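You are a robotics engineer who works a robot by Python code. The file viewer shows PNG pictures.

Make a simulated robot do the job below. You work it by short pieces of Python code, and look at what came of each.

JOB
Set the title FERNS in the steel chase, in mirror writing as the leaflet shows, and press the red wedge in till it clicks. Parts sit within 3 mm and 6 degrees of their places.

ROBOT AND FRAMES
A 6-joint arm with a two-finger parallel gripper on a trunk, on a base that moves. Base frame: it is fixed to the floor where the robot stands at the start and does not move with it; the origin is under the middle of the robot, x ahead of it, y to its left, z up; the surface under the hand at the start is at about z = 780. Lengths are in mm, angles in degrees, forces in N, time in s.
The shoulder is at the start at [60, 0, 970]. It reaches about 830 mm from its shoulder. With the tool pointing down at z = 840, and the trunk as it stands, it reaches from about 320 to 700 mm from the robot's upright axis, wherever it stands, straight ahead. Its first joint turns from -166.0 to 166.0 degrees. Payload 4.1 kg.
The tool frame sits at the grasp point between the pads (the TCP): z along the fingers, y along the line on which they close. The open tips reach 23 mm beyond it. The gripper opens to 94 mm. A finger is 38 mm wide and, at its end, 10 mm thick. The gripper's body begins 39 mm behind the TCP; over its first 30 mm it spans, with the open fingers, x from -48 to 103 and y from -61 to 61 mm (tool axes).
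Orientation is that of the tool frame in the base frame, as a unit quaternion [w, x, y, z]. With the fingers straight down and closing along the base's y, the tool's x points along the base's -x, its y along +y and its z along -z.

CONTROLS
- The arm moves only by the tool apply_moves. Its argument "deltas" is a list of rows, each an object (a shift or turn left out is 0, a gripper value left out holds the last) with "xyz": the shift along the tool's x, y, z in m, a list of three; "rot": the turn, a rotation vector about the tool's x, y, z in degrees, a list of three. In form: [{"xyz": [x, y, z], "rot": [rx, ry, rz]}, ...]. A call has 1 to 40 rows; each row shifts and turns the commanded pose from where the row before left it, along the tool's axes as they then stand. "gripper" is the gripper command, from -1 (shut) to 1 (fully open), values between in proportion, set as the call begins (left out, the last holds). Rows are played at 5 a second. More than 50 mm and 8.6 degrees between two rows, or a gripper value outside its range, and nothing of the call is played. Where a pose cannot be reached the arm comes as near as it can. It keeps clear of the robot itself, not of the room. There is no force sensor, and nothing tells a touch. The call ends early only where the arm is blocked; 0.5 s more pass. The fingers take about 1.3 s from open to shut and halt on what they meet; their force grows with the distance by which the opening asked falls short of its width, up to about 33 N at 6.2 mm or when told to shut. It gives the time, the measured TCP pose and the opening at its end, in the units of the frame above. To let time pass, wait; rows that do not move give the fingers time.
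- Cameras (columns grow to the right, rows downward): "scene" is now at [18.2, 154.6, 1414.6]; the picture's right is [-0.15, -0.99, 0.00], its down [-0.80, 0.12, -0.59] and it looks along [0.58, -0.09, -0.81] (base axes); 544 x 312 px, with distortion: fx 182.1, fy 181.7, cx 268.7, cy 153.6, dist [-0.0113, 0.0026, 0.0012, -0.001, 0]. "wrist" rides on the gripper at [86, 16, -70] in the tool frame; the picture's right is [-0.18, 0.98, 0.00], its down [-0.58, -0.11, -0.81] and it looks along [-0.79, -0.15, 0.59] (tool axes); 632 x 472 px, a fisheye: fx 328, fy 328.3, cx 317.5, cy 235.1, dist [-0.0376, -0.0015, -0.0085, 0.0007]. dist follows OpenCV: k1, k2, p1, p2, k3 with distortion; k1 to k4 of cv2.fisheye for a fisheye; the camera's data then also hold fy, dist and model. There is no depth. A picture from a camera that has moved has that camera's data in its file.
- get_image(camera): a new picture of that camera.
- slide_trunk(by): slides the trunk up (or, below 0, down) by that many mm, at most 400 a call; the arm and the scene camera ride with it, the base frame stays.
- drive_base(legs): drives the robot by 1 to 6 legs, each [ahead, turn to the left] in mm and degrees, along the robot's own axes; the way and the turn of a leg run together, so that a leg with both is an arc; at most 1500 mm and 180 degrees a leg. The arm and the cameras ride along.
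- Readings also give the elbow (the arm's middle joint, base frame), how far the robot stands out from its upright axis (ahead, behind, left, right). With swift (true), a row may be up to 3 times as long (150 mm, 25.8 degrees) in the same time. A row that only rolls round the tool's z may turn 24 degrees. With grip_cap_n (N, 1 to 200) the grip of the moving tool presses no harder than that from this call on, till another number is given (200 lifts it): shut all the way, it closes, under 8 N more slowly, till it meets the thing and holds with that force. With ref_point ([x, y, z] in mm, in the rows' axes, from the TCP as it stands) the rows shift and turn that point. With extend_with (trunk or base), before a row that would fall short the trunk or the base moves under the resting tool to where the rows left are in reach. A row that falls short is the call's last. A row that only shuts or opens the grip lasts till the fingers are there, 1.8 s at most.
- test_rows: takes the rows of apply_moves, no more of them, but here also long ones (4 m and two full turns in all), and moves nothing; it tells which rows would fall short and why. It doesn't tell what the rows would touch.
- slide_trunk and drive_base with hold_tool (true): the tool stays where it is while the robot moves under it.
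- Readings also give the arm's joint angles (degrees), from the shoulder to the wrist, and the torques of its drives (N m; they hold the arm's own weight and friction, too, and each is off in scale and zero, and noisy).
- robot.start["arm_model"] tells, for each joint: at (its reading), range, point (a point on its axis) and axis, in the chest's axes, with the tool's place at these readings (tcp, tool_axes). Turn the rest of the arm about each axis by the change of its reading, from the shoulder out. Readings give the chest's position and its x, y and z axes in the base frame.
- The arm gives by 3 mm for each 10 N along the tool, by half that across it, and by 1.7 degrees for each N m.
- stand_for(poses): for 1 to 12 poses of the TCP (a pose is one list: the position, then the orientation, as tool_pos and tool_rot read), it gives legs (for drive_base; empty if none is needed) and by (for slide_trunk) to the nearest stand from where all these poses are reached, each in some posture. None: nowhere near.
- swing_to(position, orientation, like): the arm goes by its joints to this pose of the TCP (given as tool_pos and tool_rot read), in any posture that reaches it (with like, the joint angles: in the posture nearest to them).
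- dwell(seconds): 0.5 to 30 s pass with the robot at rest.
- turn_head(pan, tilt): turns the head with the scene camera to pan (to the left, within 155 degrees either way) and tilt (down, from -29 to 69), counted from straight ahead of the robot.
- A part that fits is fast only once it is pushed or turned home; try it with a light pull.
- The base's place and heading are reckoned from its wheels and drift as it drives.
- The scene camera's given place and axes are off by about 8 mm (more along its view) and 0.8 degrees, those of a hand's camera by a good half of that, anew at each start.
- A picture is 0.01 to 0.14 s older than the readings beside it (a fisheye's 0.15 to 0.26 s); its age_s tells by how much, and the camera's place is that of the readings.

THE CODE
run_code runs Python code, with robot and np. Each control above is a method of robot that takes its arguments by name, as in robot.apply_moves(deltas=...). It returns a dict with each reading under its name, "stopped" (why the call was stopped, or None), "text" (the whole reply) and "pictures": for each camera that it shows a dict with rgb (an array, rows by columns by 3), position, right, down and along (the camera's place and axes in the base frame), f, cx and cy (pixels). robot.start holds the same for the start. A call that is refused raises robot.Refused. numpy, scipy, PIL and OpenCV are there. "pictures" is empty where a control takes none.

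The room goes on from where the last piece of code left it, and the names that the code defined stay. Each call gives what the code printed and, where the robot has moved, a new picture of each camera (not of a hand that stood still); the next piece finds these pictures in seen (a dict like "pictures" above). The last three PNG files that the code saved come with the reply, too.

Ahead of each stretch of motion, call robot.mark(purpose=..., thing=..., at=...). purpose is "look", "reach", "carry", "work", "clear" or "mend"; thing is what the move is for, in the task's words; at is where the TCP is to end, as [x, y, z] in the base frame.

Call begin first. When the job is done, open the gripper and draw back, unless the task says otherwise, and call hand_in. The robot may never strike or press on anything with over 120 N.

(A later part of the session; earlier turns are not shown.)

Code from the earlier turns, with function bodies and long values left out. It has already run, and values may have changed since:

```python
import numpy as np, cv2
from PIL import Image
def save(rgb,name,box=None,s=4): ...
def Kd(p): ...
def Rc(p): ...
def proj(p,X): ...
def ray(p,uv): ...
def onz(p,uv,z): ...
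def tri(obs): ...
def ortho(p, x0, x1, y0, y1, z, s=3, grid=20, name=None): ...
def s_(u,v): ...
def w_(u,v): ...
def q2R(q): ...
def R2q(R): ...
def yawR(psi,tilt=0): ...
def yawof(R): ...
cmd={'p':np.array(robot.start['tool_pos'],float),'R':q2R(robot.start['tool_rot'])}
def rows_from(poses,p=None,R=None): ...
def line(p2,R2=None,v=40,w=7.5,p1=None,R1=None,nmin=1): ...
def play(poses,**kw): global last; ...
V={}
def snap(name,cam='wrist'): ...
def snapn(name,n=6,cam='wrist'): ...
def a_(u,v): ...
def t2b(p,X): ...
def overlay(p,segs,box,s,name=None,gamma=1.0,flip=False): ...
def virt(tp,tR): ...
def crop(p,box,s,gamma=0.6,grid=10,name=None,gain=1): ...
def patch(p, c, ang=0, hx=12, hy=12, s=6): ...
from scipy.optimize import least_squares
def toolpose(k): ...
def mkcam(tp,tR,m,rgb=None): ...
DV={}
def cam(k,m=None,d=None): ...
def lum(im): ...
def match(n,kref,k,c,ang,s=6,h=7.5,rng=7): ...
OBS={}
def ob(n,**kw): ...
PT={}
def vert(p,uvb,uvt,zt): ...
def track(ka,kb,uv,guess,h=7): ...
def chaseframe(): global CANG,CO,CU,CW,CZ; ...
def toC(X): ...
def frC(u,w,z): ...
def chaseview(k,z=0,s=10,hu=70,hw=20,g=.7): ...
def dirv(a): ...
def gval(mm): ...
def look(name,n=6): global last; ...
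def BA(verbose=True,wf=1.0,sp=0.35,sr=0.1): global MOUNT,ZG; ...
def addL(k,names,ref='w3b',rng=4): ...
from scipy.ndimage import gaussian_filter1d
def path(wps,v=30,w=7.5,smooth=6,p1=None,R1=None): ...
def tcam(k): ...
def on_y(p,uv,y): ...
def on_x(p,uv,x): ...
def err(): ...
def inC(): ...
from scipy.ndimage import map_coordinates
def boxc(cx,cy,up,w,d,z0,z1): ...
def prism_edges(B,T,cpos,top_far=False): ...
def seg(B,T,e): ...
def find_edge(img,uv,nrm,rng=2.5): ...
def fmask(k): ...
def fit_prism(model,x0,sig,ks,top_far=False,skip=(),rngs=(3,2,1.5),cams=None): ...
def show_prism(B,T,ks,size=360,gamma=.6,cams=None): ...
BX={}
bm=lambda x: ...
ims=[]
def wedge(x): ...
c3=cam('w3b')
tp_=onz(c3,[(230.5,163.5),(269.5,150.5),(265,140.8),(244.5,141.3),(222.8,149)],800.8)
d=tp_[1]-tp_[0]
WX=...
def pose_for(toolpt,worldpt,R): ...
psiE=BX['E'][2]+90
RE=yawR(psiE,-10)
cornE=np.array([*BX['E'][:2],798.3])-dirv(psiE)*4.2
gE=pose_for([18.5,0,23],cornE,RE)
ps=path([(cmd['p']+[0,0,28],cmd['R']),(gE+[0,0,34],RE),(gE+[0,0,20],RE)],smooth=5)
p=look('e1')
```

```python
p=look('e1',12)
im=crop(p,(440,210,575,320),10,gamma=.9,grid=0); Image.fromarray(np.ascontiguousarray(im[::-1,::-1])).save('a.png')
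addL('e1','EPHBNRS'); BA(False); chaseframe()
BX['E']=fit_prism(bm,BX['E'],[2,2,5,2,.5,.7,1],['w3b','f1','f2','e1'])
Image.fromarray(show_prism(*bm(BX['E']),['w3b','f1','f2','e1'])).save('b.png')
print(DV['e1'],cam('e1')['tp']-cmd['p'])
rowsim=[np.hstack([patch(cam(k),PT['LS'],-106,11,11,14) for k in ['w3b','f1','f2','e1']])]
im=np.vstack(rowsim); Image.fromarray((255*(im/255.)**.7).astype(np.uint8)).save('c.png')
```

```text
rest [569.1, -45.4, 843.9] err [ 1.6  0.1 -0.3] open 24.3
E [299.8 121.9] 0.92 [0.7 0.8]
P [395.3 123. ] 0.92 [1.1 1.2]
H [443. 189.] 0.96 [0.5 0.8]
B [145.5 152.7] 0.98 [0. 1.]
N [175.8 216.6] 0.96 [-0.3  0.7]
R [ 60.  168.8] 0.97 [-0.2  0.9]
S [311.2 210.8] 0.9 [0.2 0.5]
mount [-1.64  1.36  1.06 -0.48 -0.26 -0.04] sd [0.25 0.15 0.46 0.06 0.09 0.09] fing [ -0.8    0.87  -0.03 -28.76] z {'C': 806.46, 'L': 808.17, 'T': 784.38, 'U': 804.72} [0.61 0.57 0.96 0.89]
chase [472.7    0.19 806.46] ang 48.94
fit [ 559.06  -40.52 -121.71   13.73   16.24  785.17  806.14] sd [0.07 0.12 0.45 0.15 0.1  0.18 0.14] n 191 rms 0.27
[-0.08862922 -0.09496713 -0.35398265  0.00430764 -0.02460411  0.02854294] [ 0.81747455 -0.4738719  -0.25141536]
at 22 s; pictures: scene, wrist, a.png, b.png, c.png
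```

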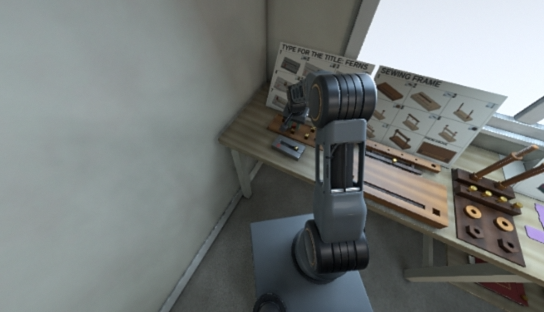

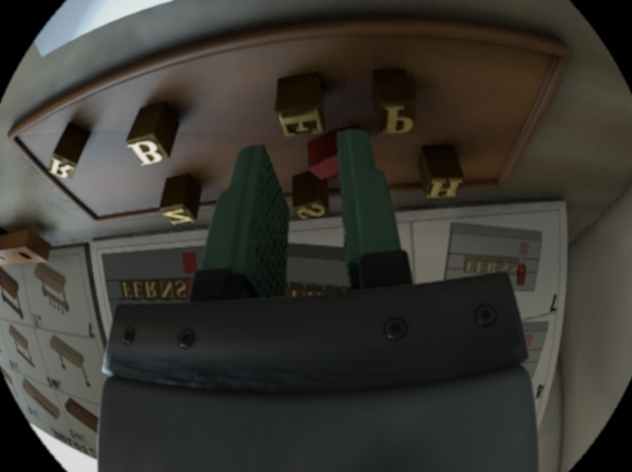

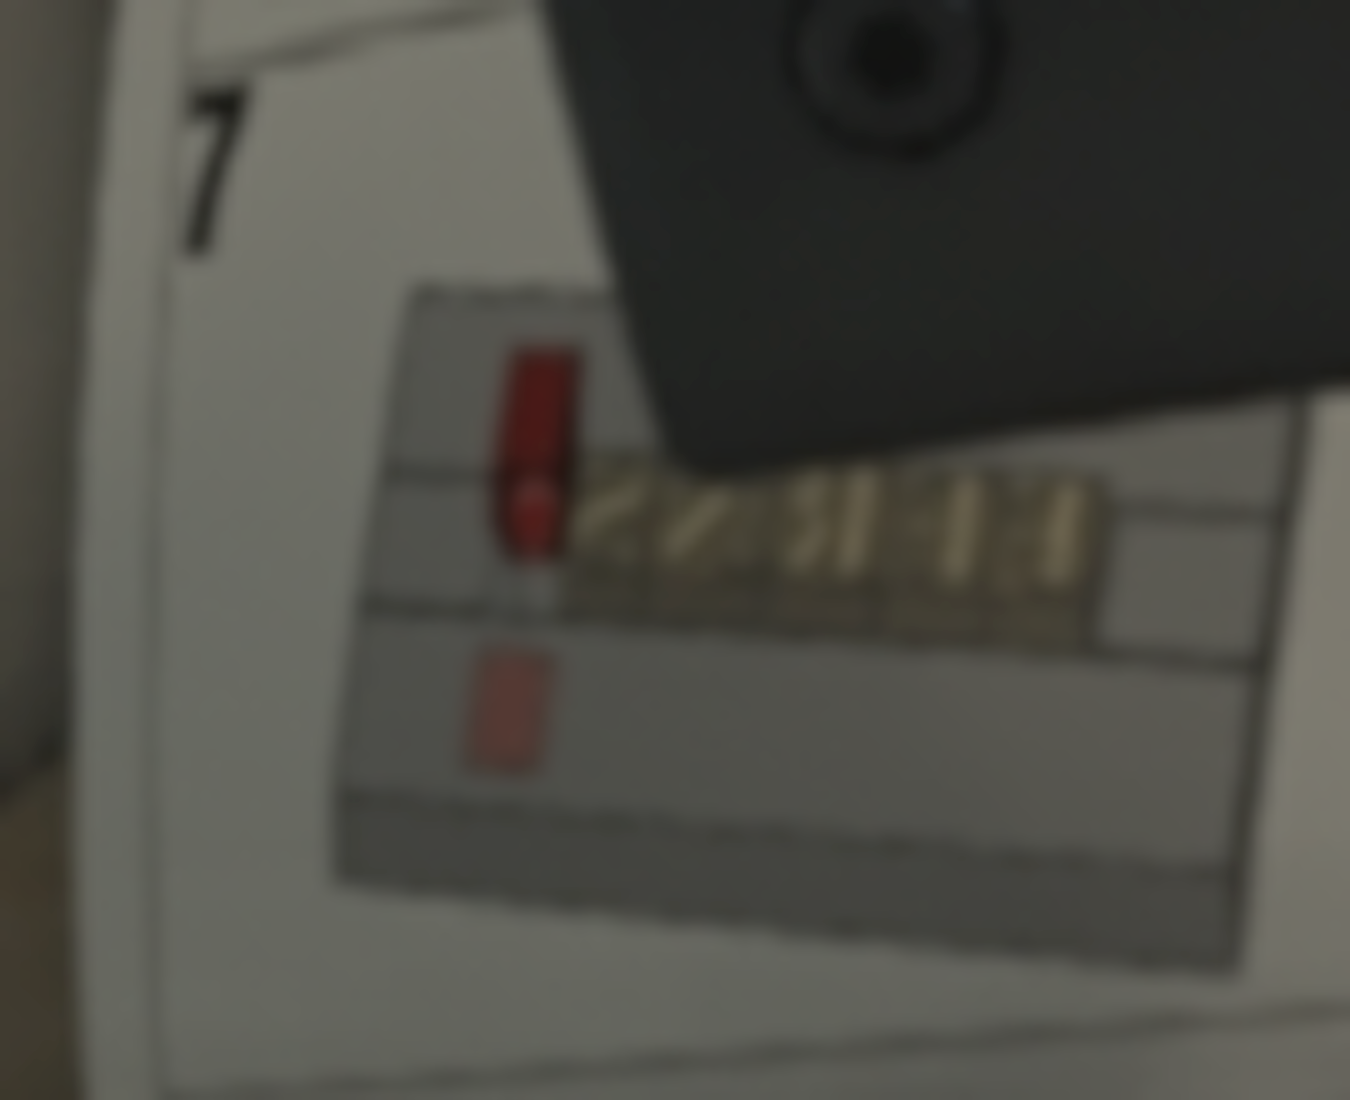

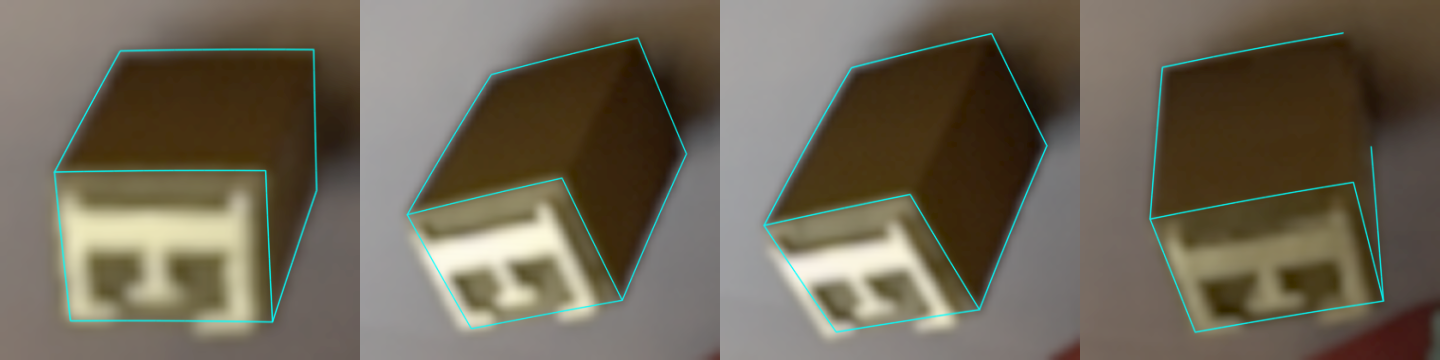

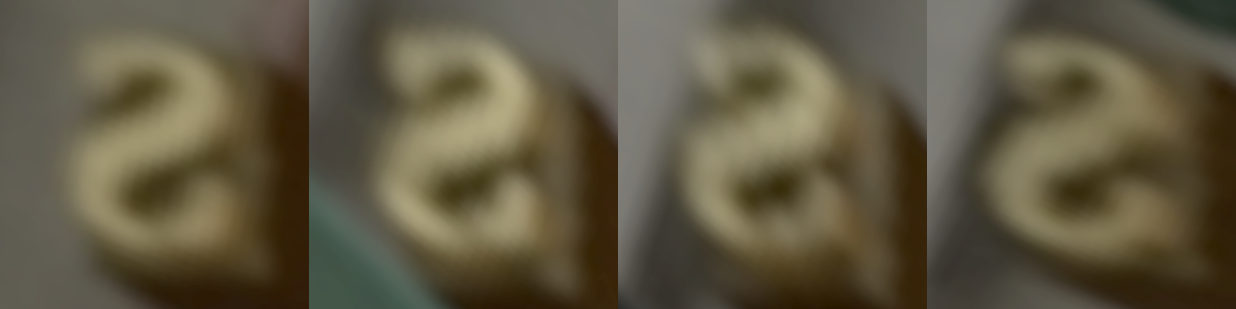

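```python
psiE=BX['E'][2]+90; RE=yawR(psiE,-10)
cornE=np.array([*BX['E'][:2],798.8])-dirv(psiE)*4.2
gE=pose_for([18.5,0,23],cornE,RE)
robot.mark(purpose='reach',thing='type E',at=gE.tolist())
r=play(line(gE-[1.1,-0.4,-0.3],RE,v=8))
r=play([(cmd['p'],cmd['R'])],gripper=-1,grip_cap_n=15)
p=look('e2')
addL('e2','PHBNR'); BA(False); chaseframe()
B,T=bm(BX['E']); c=cam('e2'); print(np.round(c['tR'].inv().apply(np.vstack([B,T])-c['tp']),1))
Image.fromarray(np.hstack([show_prism(B,T,['e2'],700)])).save('a.png')
```

```text
t 22.7 stopped None pos [566.8, -45.7, 824.8] err [ 0.3 -0.3 -0.2] yaw -31.5 rot err [-0.14  0.03  0.13] open 24.3
t 23.8 stopped None pos [567.0, -45.6, 824.5] err [ 0.5 -0.2 -0.5] yaw -31.5 rot err [-0.14  0.03  0.13] open 16.5
rest [567.0, -45.6, 825.3] err [ 0.5 -0.2  0.3] open 16.4
P [406.8 166.6] 0.9 [0.8 3.2]
H [451.  225.4] 0.96 [0.3 2.5]
B [135.7 192.2] 0.96 [-0.7  2.6]
N [171.3 249.4] 0.92 [-0.5  1.9]
R [ 48.2 202.6] 0.95 [-0.5  2. ]
mount [-1.59  1.35  1.05 -0.48 -0.27 -0.05] sd [0.24 0.15 0.46 0.06 0.09 0.09] fing [ -0.79   0.88  -0.05 -28.78] z {'C': 806.73, 'L': 808.47, 'T': 784.68, 'U': 805.01} [0.59 0.54 0.95 0.87]
chase [472.75   0.21 806.73] ang 48.94
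[[ 9.2 -7.8 38. ]
 [22.8 -7.7 35.6]
 [22.7  8.5 35.6]
 [ 9.2  8.5 38. ]
 [ 5.6 -7.8 17.4]
 [19.1 -7.8 15. ]
 [19.   8.4 14.9]
 [ 5.5  8.4 17.3]]
at 24 s; pictures: scene, wrist, a.png
```

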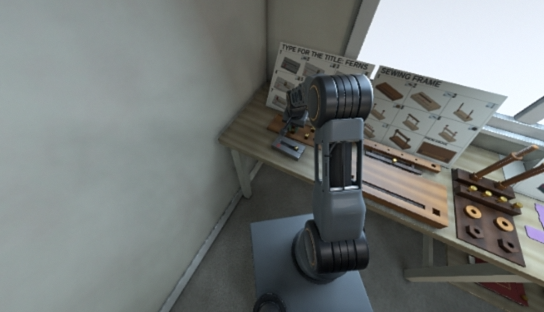

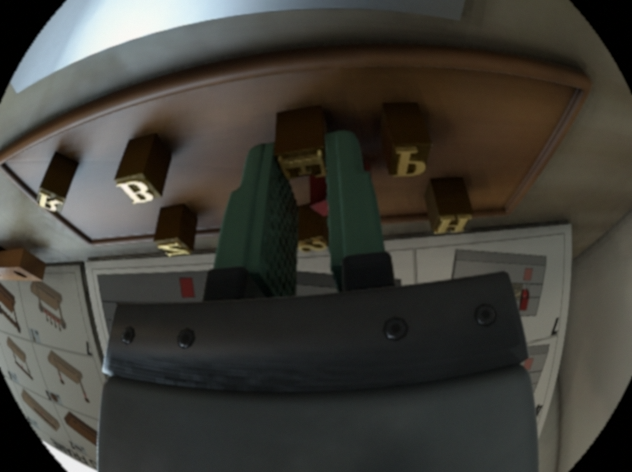

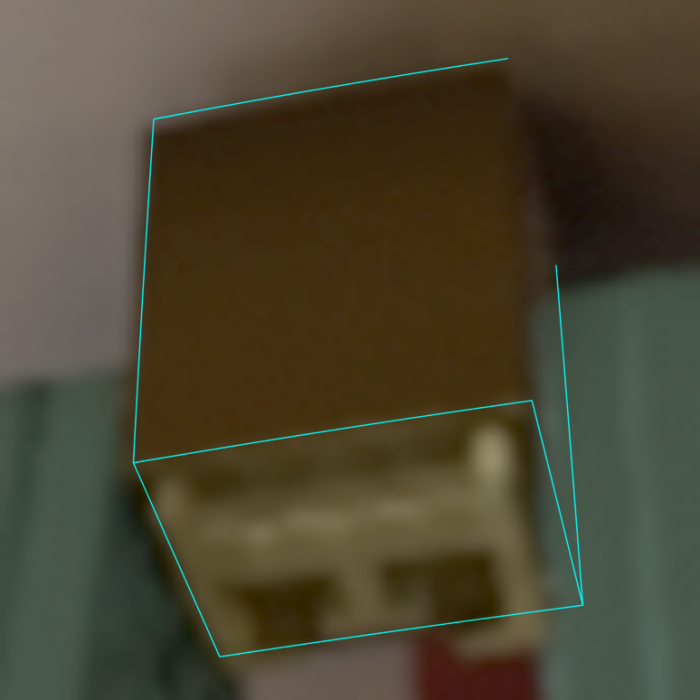

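```python
nbE=np.array([22.6,0,35.4])  # middle of the near bottom edge in the tool
RA=yawR(CANG,-10)
hov=pose_for(nbE,frC(-29.6+2.5,0,6),RA)
ps=path([(cmd['p']+[0,0,42],cmd['R']),(hov+[0,0,16],RA),(hov,RA)],smooth=5)
print(len(ps),hov,robot.test_rows(deltas=rows_from(ps))['text'])
robot.mark(purpose='carry',thing='type E',at=pose_for(nbE,frC(-29.6,0,-12),RA).tolist())
r=play(ps)
p=look('e3')
crop(p,(190,0,440,200),6,name='a.png')
Image.fromarray(chaseview('e3',hw=40)).save('b.png')
```

```text
15 [465.53188092  -8.07594892 851.5172833 ] every row is in reach
t 27.9 stopped None pos [467.3, -8.5, 852.0] err [ 1.8 -0.4  0.5] yaw 48.9 rot err [ 0.07 -0.17 -0.09] open 16.4
rest [467.4, -8.6, 852.1] err [ 1.9 -0.5  0.6] open 16.4
at 28 s; pictures: scene, wrist, a.png, b.png
```

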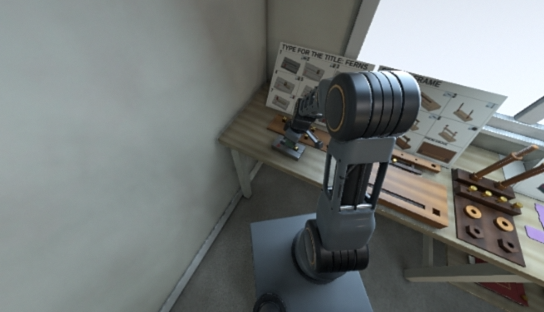

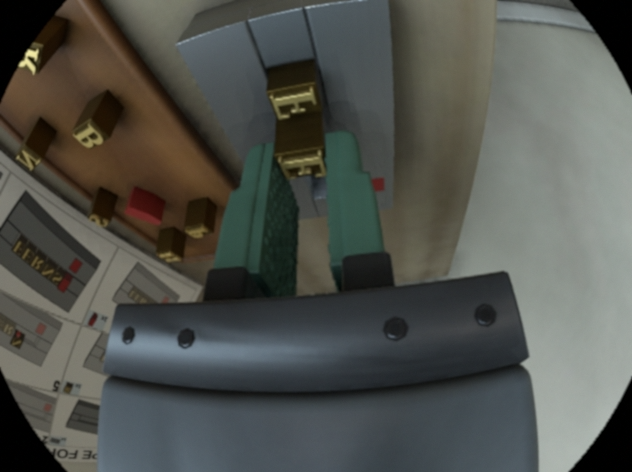

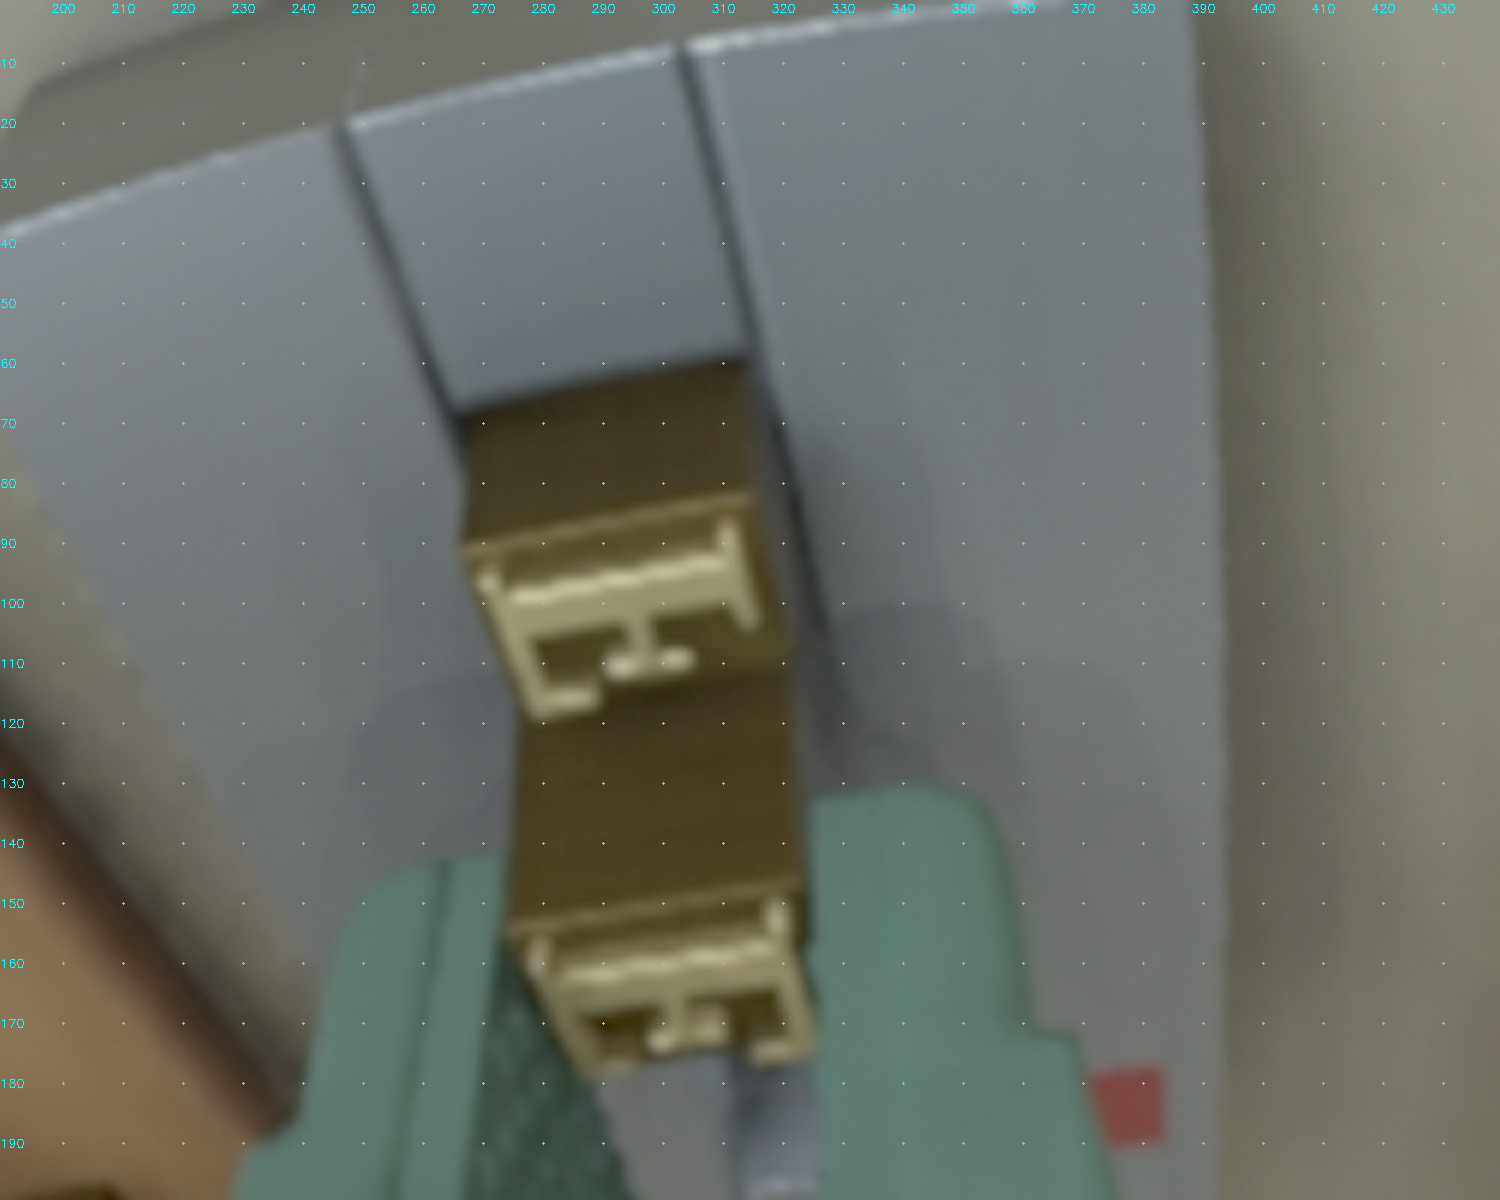

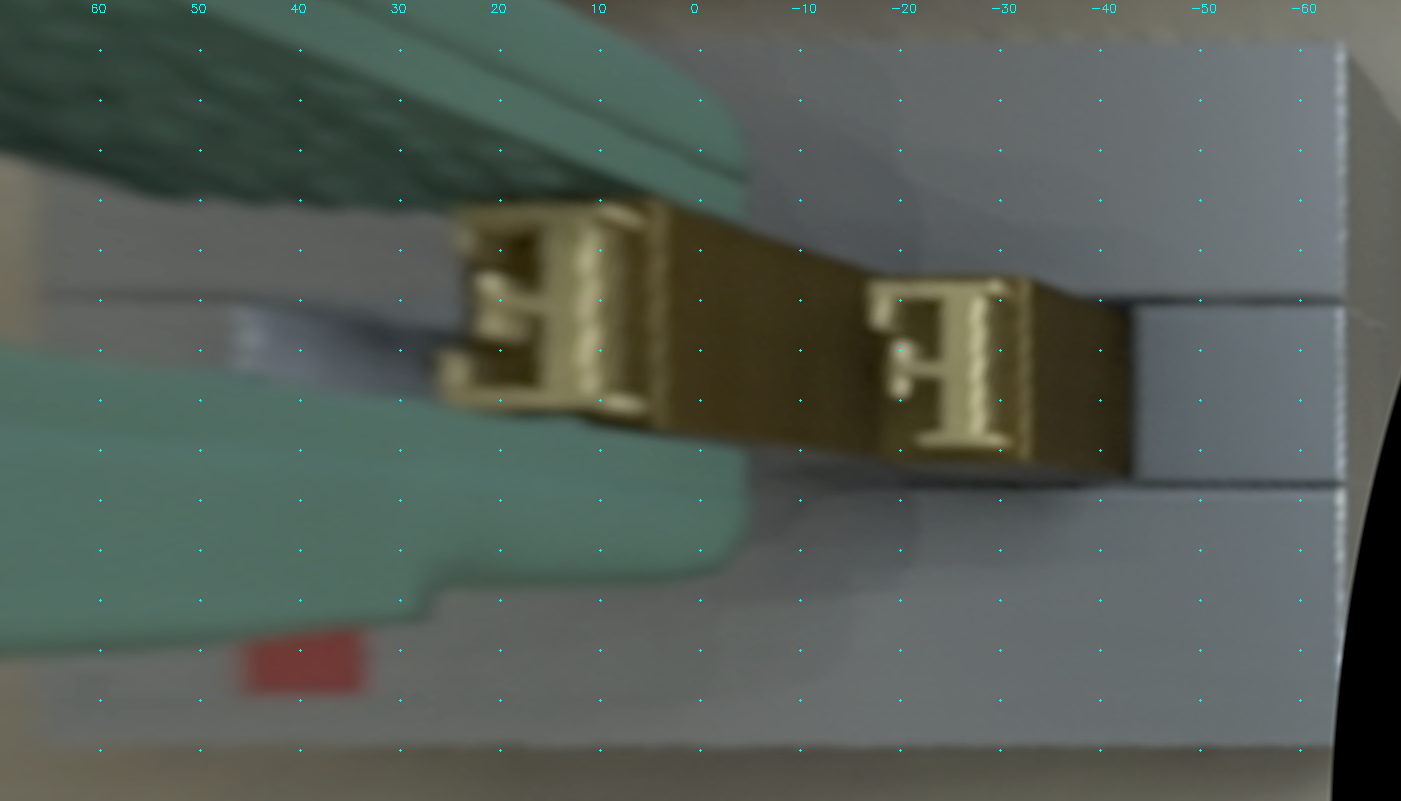

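```python
ob('CG4',e3=(245.8,20.3));ob('CG3',e3=(303,7.5));ob('Cr3',e3=(383.3,176.8));ob('Cr4',e3=(384,190.3))
addL('e3','BRNPH'); BA(); chaseframe()
for n in PT:
    if n[0]=='C': print(n,np.round(toC(PT[n]),1),end='; ')
c=cam('e3'); print('\nE near bottom',toC(c['tp']+c['tR'].apply(nbE)),'err',c['tp']-cmd['p'])
print('F shoulder near edge',toC(onz(c,[(266.3,90.5),(315,81.7)],CZ+9.3)),'F far',toC(onz(c,[(280,119.3)],CZ+11.6)))
ct=tcam('e3'); print(on_y(ct,(273.7,154.5),-8.2),on_y(ct,(323.3,146.5),8.2), on_x(ct,(273.7,154.5),18.7),on_x(ct,(323.3,146.5),18.7))
Image.fromarray(chaseview('e3',hw=40)).save('b.png')
```

```text
B [ 87.8 136.9] 0.98 [-0.7  1.2]
R [26.6 59. ] 0.53 [0.5 2. ]
N [ 26.2 158.8] 0.94 [-0.2  0.5]
P [195.2 232.2] 0.85 [-0.6  0.6]
H [168.  256.8] 0.73 [-0.5  0. ]
e1 [ 0.03 -0.1  -0.11  0.01 -0.03  0.02] rms 0.11 {}
e2 [-0.    0.1  -0.88 -0.02  0.02  0.04] rms 0.11 {}
e3 [-0.45  0.2  -0.33 -0.07 -0.02  0.04] rms 0.16 {}
f1 [ 0.37 -0.33  0.67 -0.05 -0.05  0.03] rms 0.20 {}
f2 [-0.4  -0.21 -0.33  0.    0.02  0.04] rms 0.15 {}
f3 [-0.03  0.23 -0.04  0.02 -0.03 -0.05] rms 0.17 {}
f4 [ 0.35 -0.12  0.61 -0.    0.01  0.03] rms 0.45 {'Cfr': [0.1, 1.3]}
w0 [ 0.14  0.05  0.02  0.03 -0.07 -0.08] rms 0.32 {'Cnl': [-0.1, 0.8]}
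w1 [-2.79  0.28  2.57 -0.24  0.02  0.04] rms 0.25 {}
w2 [-0.95 -2.13  2.1  -0.22  0.13 -0.02] rms 0.15 {}
w3 [-4.08 -1.45  1.74 -0.1   0.22 -0.19] rms 0.09 {}
w3b [-0.03  0.17  0.36 -0.    0.07 -0.04] rms 0.30 {'UF2': [0.3, 0.9], 'UH1': [-0.3, -1.2]}
fing [[-0.1, -0.6], [0.0, -0.7], [-0.5, -0.8], [0.2, 1.1], [-0.0, -0.2], [-0.3, -0.4], [0.1, -0.1], [-0.1, 0.2], [0.5, -0.1], [0.3, 0.5], [-0.7, 0.5], [-0.2, 0.1], [1.4, 0.3], [-0.5, -0.2], [0.2, 0.4]]
mount [-1.64  1.31  1.05 -0.48 -0.25 -0.08] sd [0.22 0.15 0.45 0.05 0.08 0.09] fing [ -0.81   0.87  -0.05 -28.78] z {'C': 807.28, 'L': 808.67, 'T': 784.98, 'U': 805.24} [0.51 0.49 0.9  0.84]
chase [472.98   0.23 807.28] ang 48.98
Cfr [-64.7  34.9  -0. ]; Cfl [64.6 35.   0. ]; Cnl [ 64.8 -34.9   0. ]; Cnr [-65.2 -35.5   0. ]; CG1 [64.8 -9.1 -0. ]; CG2 [64.9  9.1  0. ]; Cr1 [ 31.8 -14.    0. ]; Cr2 [ 43.7 -13.6   0. ]; Crc [ 37.6 -21.9   0. ]; Cr3 [ 31.5 -29.9   0. ]; Cr4 [ 43.8 -30.    0. ]; CG3 [-64.8  -9.1  -0. ]; CG4 [-64.9   9.1   0. ]; 
E near bottom [-27.16571717   0.92429199   5.70769954] err [ 0.76180096 -0.63954127  0.28762553]
F shoulder near edge [[-40.819811     8.58152438   9.3       ]
 [-40.62654482  -7.83299763   9.3       ]] F far [[-28.44498341   7.10222167  11.6       ]]
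[18.96922466 -8.2        14.60429949] [18.66571054  8.2        14.99804946] [18.7        -8.30719414 14.94800201] [18.7         8.20495861 14.95427092]
at 28 s; pictures: b.png
```

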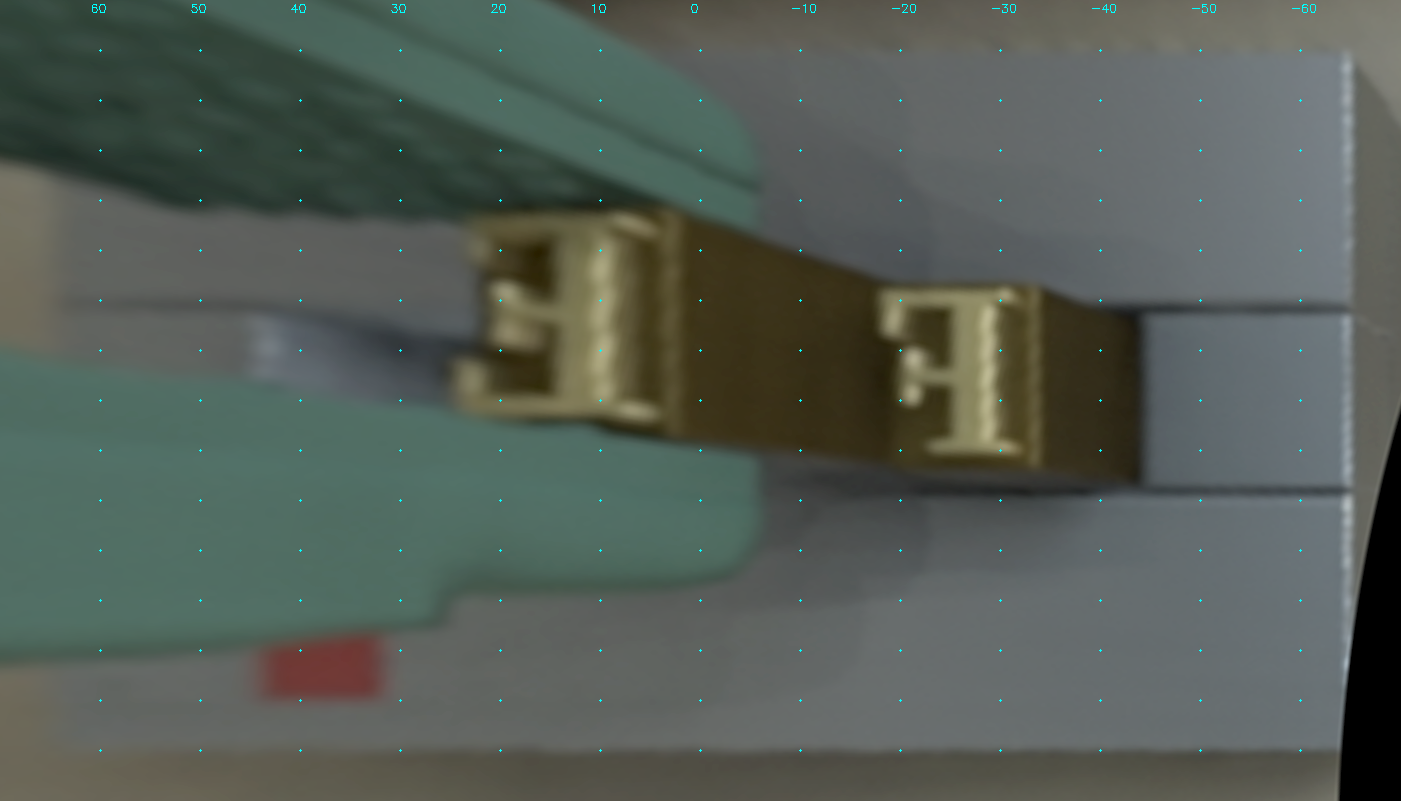

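```python
def dC(u,w,z): return CU*u+CW*w+np.array([0,0,z])
p0=cmd['p'].copy(); R_=cmd['R']
ps=[(p0+dC(*d),R_) for d in[(0.4,-0.8,-2.5),(0.5,-0.9,-7.5),(0.5,-0.9,-13),(0.2,-0.9,-16.2),(-1.7,-0.9,-16.7),(-3.6,-0.9,-16.9)]]
robot.mark(purpose='carry',thing='type E',at=ps[-1][0].tolist())
r=play(ps)
p=look('e4'); print(p['tq'],V['e3']['tq'])
c=cam('e4'); print('E near bottom',toC(c['tp']+c['tR'].apply(nbE)))
crop(p,(170,0,420,220),6,name='a.png')
Image.fromarray(chaseview('e4',hw=40)).save('b.png')
```

```text
t 29.9 stopped None pos [463.5, -10.2, 835.0] err [1.  0.  0.4] yaw 48.8 rot err [ 0.03 -0.32 -0.2 ] open 16.4
rest [463.5, -10.2, 834.9] err [1.  0.  0.3] open 16.4
[0.79, -11.52, 0.06, -5.03, -0.08, -0.05, -0.03] [0.26, -12.45, -0.05, -6.65, 0.14, -0.18, -0.01]
E near bottom [-30.10714705  -0.48187945 -11.28077002]
at 30 s; pictures: scene, wrist, a.png, b.png
```

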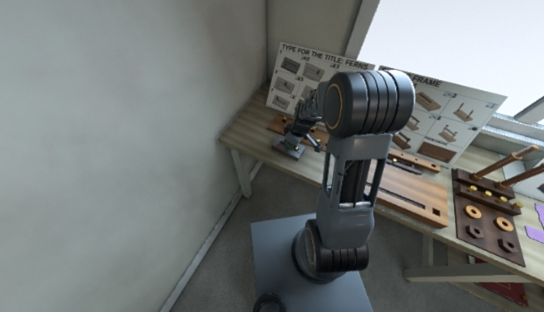

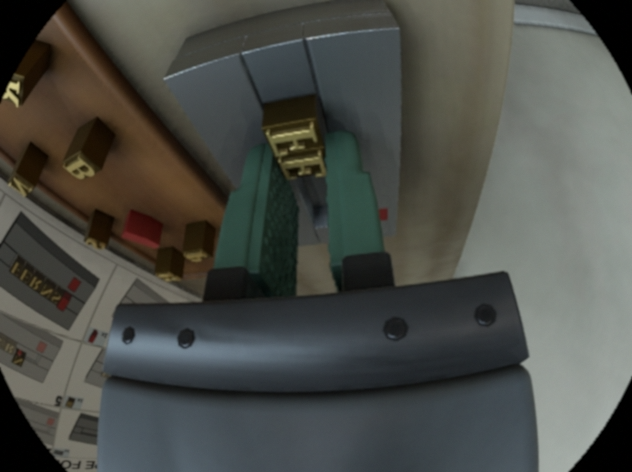

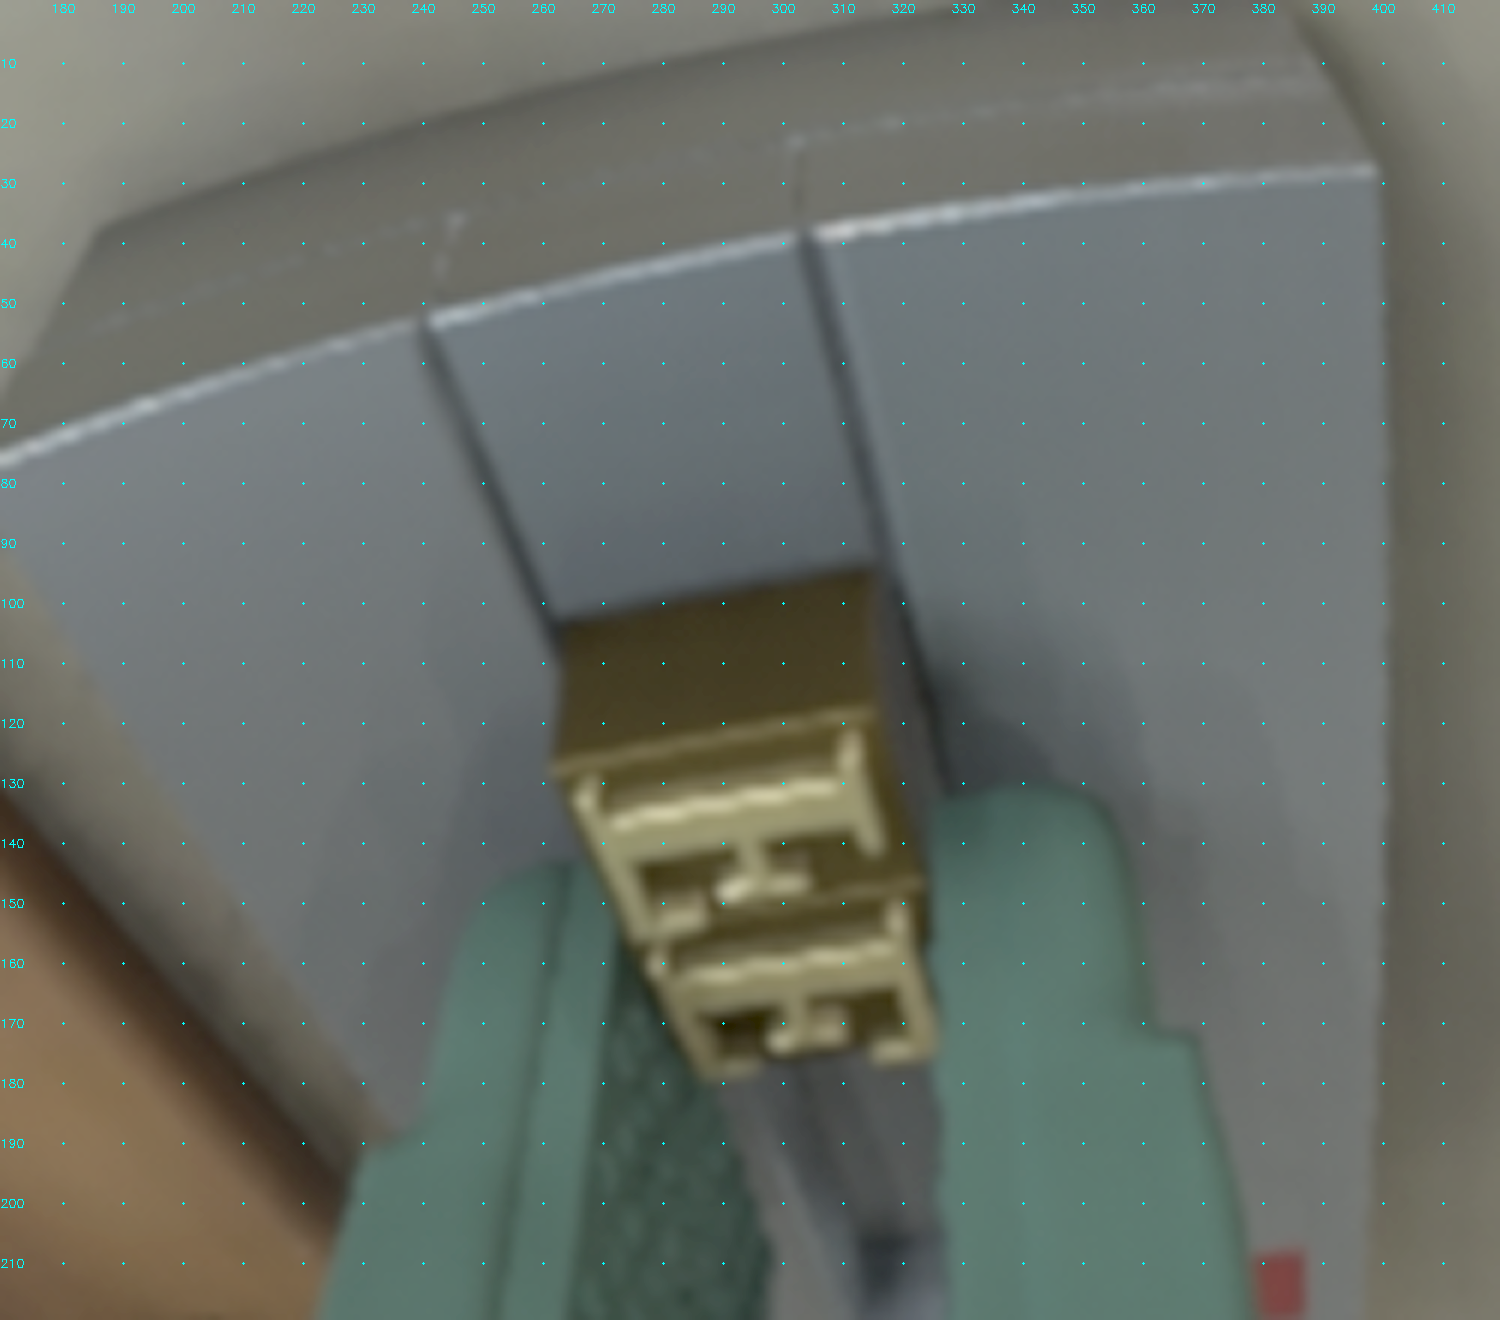

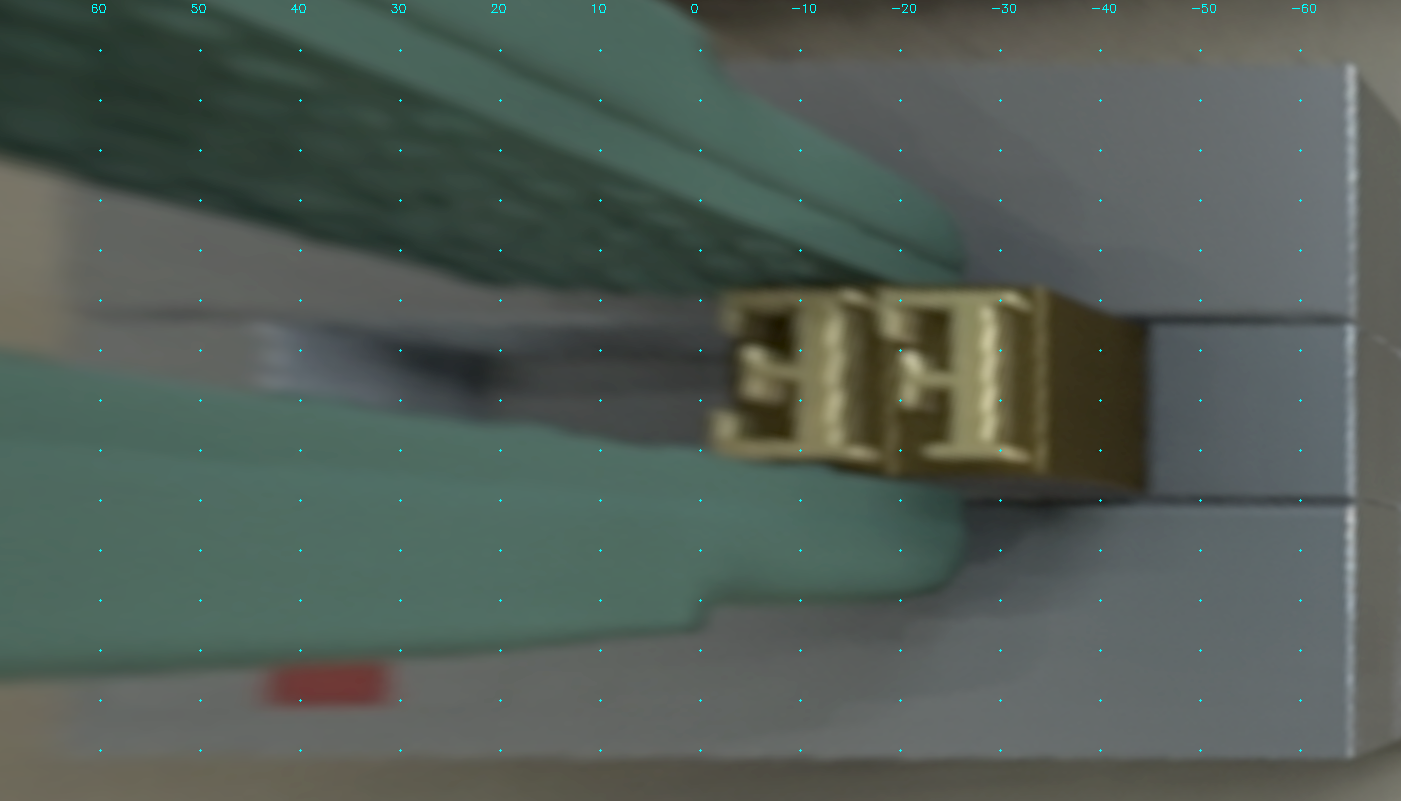

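```python
ob('CG4',e4=(239.8,53.3));ob('CG3',e4=(303.5,38.7));ob('Cnr',e4=(399.3,27.7));ob('Cr3',e4=(386.8,207.8))
OBS['Cfr'].pop('f4')
addL('e4','BNP'); BA(False); chaseframe(); print(DV['e4'])
c=cam('e4'); print('E near bottom',toC(c['tp']+c['tR'].apply(nbE)),'E shoulder',toC(c['tp']+c['tR'].apply([18.7,0,14.95])))
zs=toC(c['tp']+c['tR'].apply([18.7,0,14.95]))[2]
print('F shoulder near edge',toC(onz(c,[(261.3,127.3),(315.3,117.5)],CZ+zs)))
print('seam',toC(vert(c,(302,22.5),(303.5,38.7),CZ)),toC(vert(c,(245.3,35.5),(239.8,53.3),CZ)),toC(vert(c,(186,37.5),(166,77.5),CZ)))
print('end block edge',toC(onz(c,[(290,98)],CZ)))
```

```text
B [ 78.6 169. ] 0.97 [ 1.1 -1.6]
N [ 18.2 186.4] 0.85 [ 0.7 -1.7]
P [193.8 256.5] 0.78 [ 0.9 -1.3]
mount [-1.63  1.32  0.94 -0.49 -0.23 -0.07] sd [0.21 0.15 0.44 0.05 0.08 0.09] fing [ -0.79   0.88  -0.07 -28.84] z {'C': 807.34, 'L': 808.5, 'T': 784.86, 'U': 805.11} [0.49 0.47 0.89 0.83]
chase [472.74   0.34 807.34] ang 48.93
[ 0.36149944 -0.3679582   0.39391699 -0.04497565 -0.05113664  0.05833145]
E near bottom [-30.07171417   0.36770273 -10.95269458] E shoulder [-29.86545628   0.26738161   9.86460336]
F shoulder near edge [[-43.14569487   8.58761816   9.86460336]
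 [-43.20664115  -7.84430599   9.86460336]]
seam [[-64.9874852   -9.07333497   0.        ]
 [-65.06746482  -8.69240412 -10.83187662]] [[-64.90627339   9.00865629   0.        ]
 [-64.85188574   8.91956416 -11.15916659]] [[-64.83001726  33.59591635   0.        ]
 [-65.08005461  33.80708931 -25.41046983]]
end block edge [[-44.33120782  -0.38903911   0.        ]]
at 30 s; pictures: none, as the robot has not moved
```

```python
robot.mark(purpose='clear',thing='type E',at=(cmd['p']+[0,0,25]).tolist())
r=play([(cmd['p']+dC(0.4,0,0),cmd['R'])],gripper=gval(25))
BX['R']=fit_prism(bm,BX['R'],[2,2,5,2,.5,.7,1],['w2','f3','f4','e1','e2'])
psiR=BX['R'][2]+90; RR=yawR(psiR,-10)
gR=pose_for([18.5,0,23],np.array([*BX['R'][:2],798.8])-dirv(psiR)*4.8,RR); print(gR)
robot.mark(purpose='reach',thing='type R',at=gR.tolist())
ps=path([(cmd['p']+[0,0,30],cmd['R']),(gR+[0,0,36],RR),(gR+[0,0,20],RR)],smooth=5)
print(robot.test_rows(deltas=rows_from(ps))['text'])
r=play(ps)
p=look('r1')
addL('r1','RBNS'); BA(False); chaseframe(); print(DV['r1'],cam('r1')['tp']-cmd['p'])
BX['R']=fit_prism(bm,BX['R'],[2,2,5,2,.5,.7,1],['w2','f3','f4','e1','r1'])
Image.fromarray(show_prism(*bm(BX['R']),['f3','e1','r1'],450)).save('b.png')
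```

```text
t 31.2 stopped None pos [464.5, -10.6, 832.7] err [ 1.7 -0.7 -1.9] yaw 48.7 rot err [ 0.2  0.4 -0.2] open 25.1
fit [ 482.38 -137.15  -92.81   15.65   16.43  785.17  806.23] sd [0.06 0.23 0.46 0.1  0.38 0.18 0.14] n 181 rms 0.28
[ 491.79406366 -137.61396756  824.66306961]
every row is in reach
t 33.8 stopped None pos [494.8, -138.4, 844.2] err [ 3.  -0.8 -0.5] yaw -2.6 rot err [0.   0.13 0.17] open 25.1
rest [494.6, -138.2, 844.5] err [ 2.8 -0.6 -0.2] open 25.1
R [303.2 122.1] 0.84 [-2.   0.9]
B [413.9 166.9] 0.92 [-1.3  1.1]
N [336.2 217.5] 0.78 [-1.7  0.2]
S [429.  242.4] 0.89 [-1.   0.2]
mount [-1.55  1.32  0.9  -0.48 -0.25 -0.09] sd [0.2  0.14 0.44 0.05 0.07 0.08] fing [ -0.78   0.89  -0.09 -28.88] z {'C': 807.33, 'L': 808.49, 'T': 784.84, 'U': 805.1} [0.48 0.45 0.88 0.82]
chase [472.71   0.27 807.33] ang 48.95
[-0.1031085   0.49462041 -0.14926749 -0.00357335 -0.02510445  0.03454819] [ 1.79288881 -0.75547399 -0.63266467]
fit [ 482.42 -137.12  -92.41   15.6    16.33  785.4   806.3 ] sd [0.06 0.07 0.55 0.14 0.15 0.12 0.1 ] n 185 rms 0.30
at 34 s; pictures: scene, wrist, b.png
```

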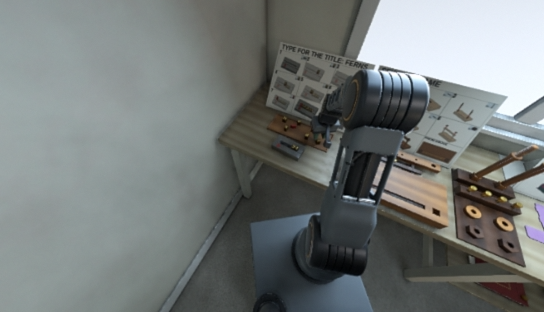

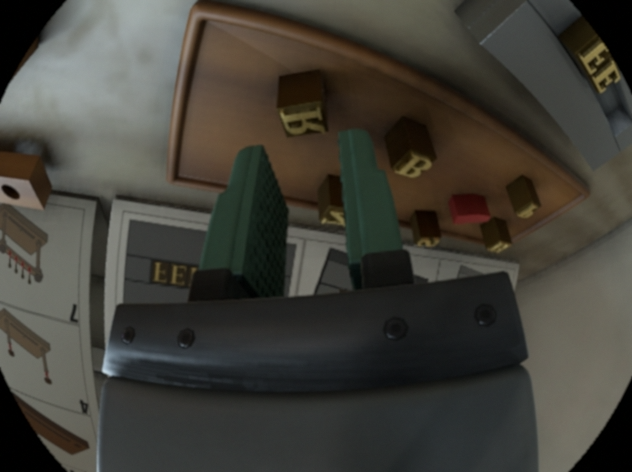

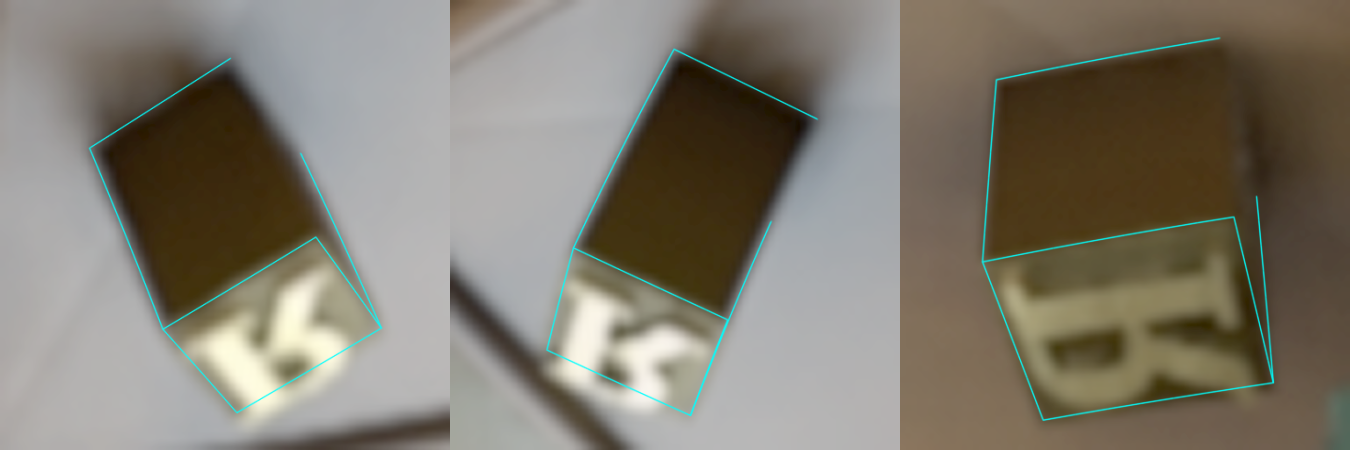

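```python
psiR=BX['R'][2]+90; RR=yawR(psiR,-10)
gR=pose_for([18.5,0,23],np.array([*BX['R'][:2],799.3])-dirv(psiR)*4.8,RR)
robot.mark(purpose='reach',thing='type R',at=gR.tolist())
r=play(line(gR-[1.3,-0.7,-0.4],RR,v=8))
r=play([(cmd['p'],cmd['R'])],gripper=-1,grip_cap_n=15)
assert 15.5<r['opening']<17.2
nbR=np.array([22.9,0,35.0])
hov=pose_for(nbR,frC(-16.1+2.0,0,6),RA)-[0.9,-0.5,0]
ps=path([(cmd['p']+[0,0,44],cmd['R']),(hov+[0,0,18],RA),(hov,RA)],smooth=5)
print(len(ps),hov,robot.test_rows(deltas=rows_from(ps))['text'])
robot.mark(purpose='carry',thing='type R',at=pose_for(nbR,frC(-16.1,0,-11),RA).tolist())
r=play(ps)
p=look('r3')
crop(p,(190,0,440,200),6,name='a.png')
Image.fromarray(chaseview('r3',hw=40)).save('b.png')
```

```text
t 35.3 stopped None pos [493.2, -138.4, 824.5] err [ 2.7 -1.6 -1.1] yaw -2.6 rot err [-0.11  0.25 -0.24] open 25.1
t 36.2 stopped None pos [493.2, -138.3, 824.4] err [ 2.7 -1.5 -1.2] yaw -2.6 rot err [-0.11  0.25 -0.24] open 16.0
11 [473.36867472   2.56242198 851.77386035] every row is in reach
t 38.8 stopped None pos [474.2, 1.5, 851.0] err [ 0.8 -1.1 -0.8] yaw 49.0 rot err [-0.08  0.13  0.03] open 16.0
rest [474.4, 1.2, 851.2] err [ 1.  -1.4 -0.6] open 16.0
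at 39 s; pictures: scene, wrist, a.png, b.png
```

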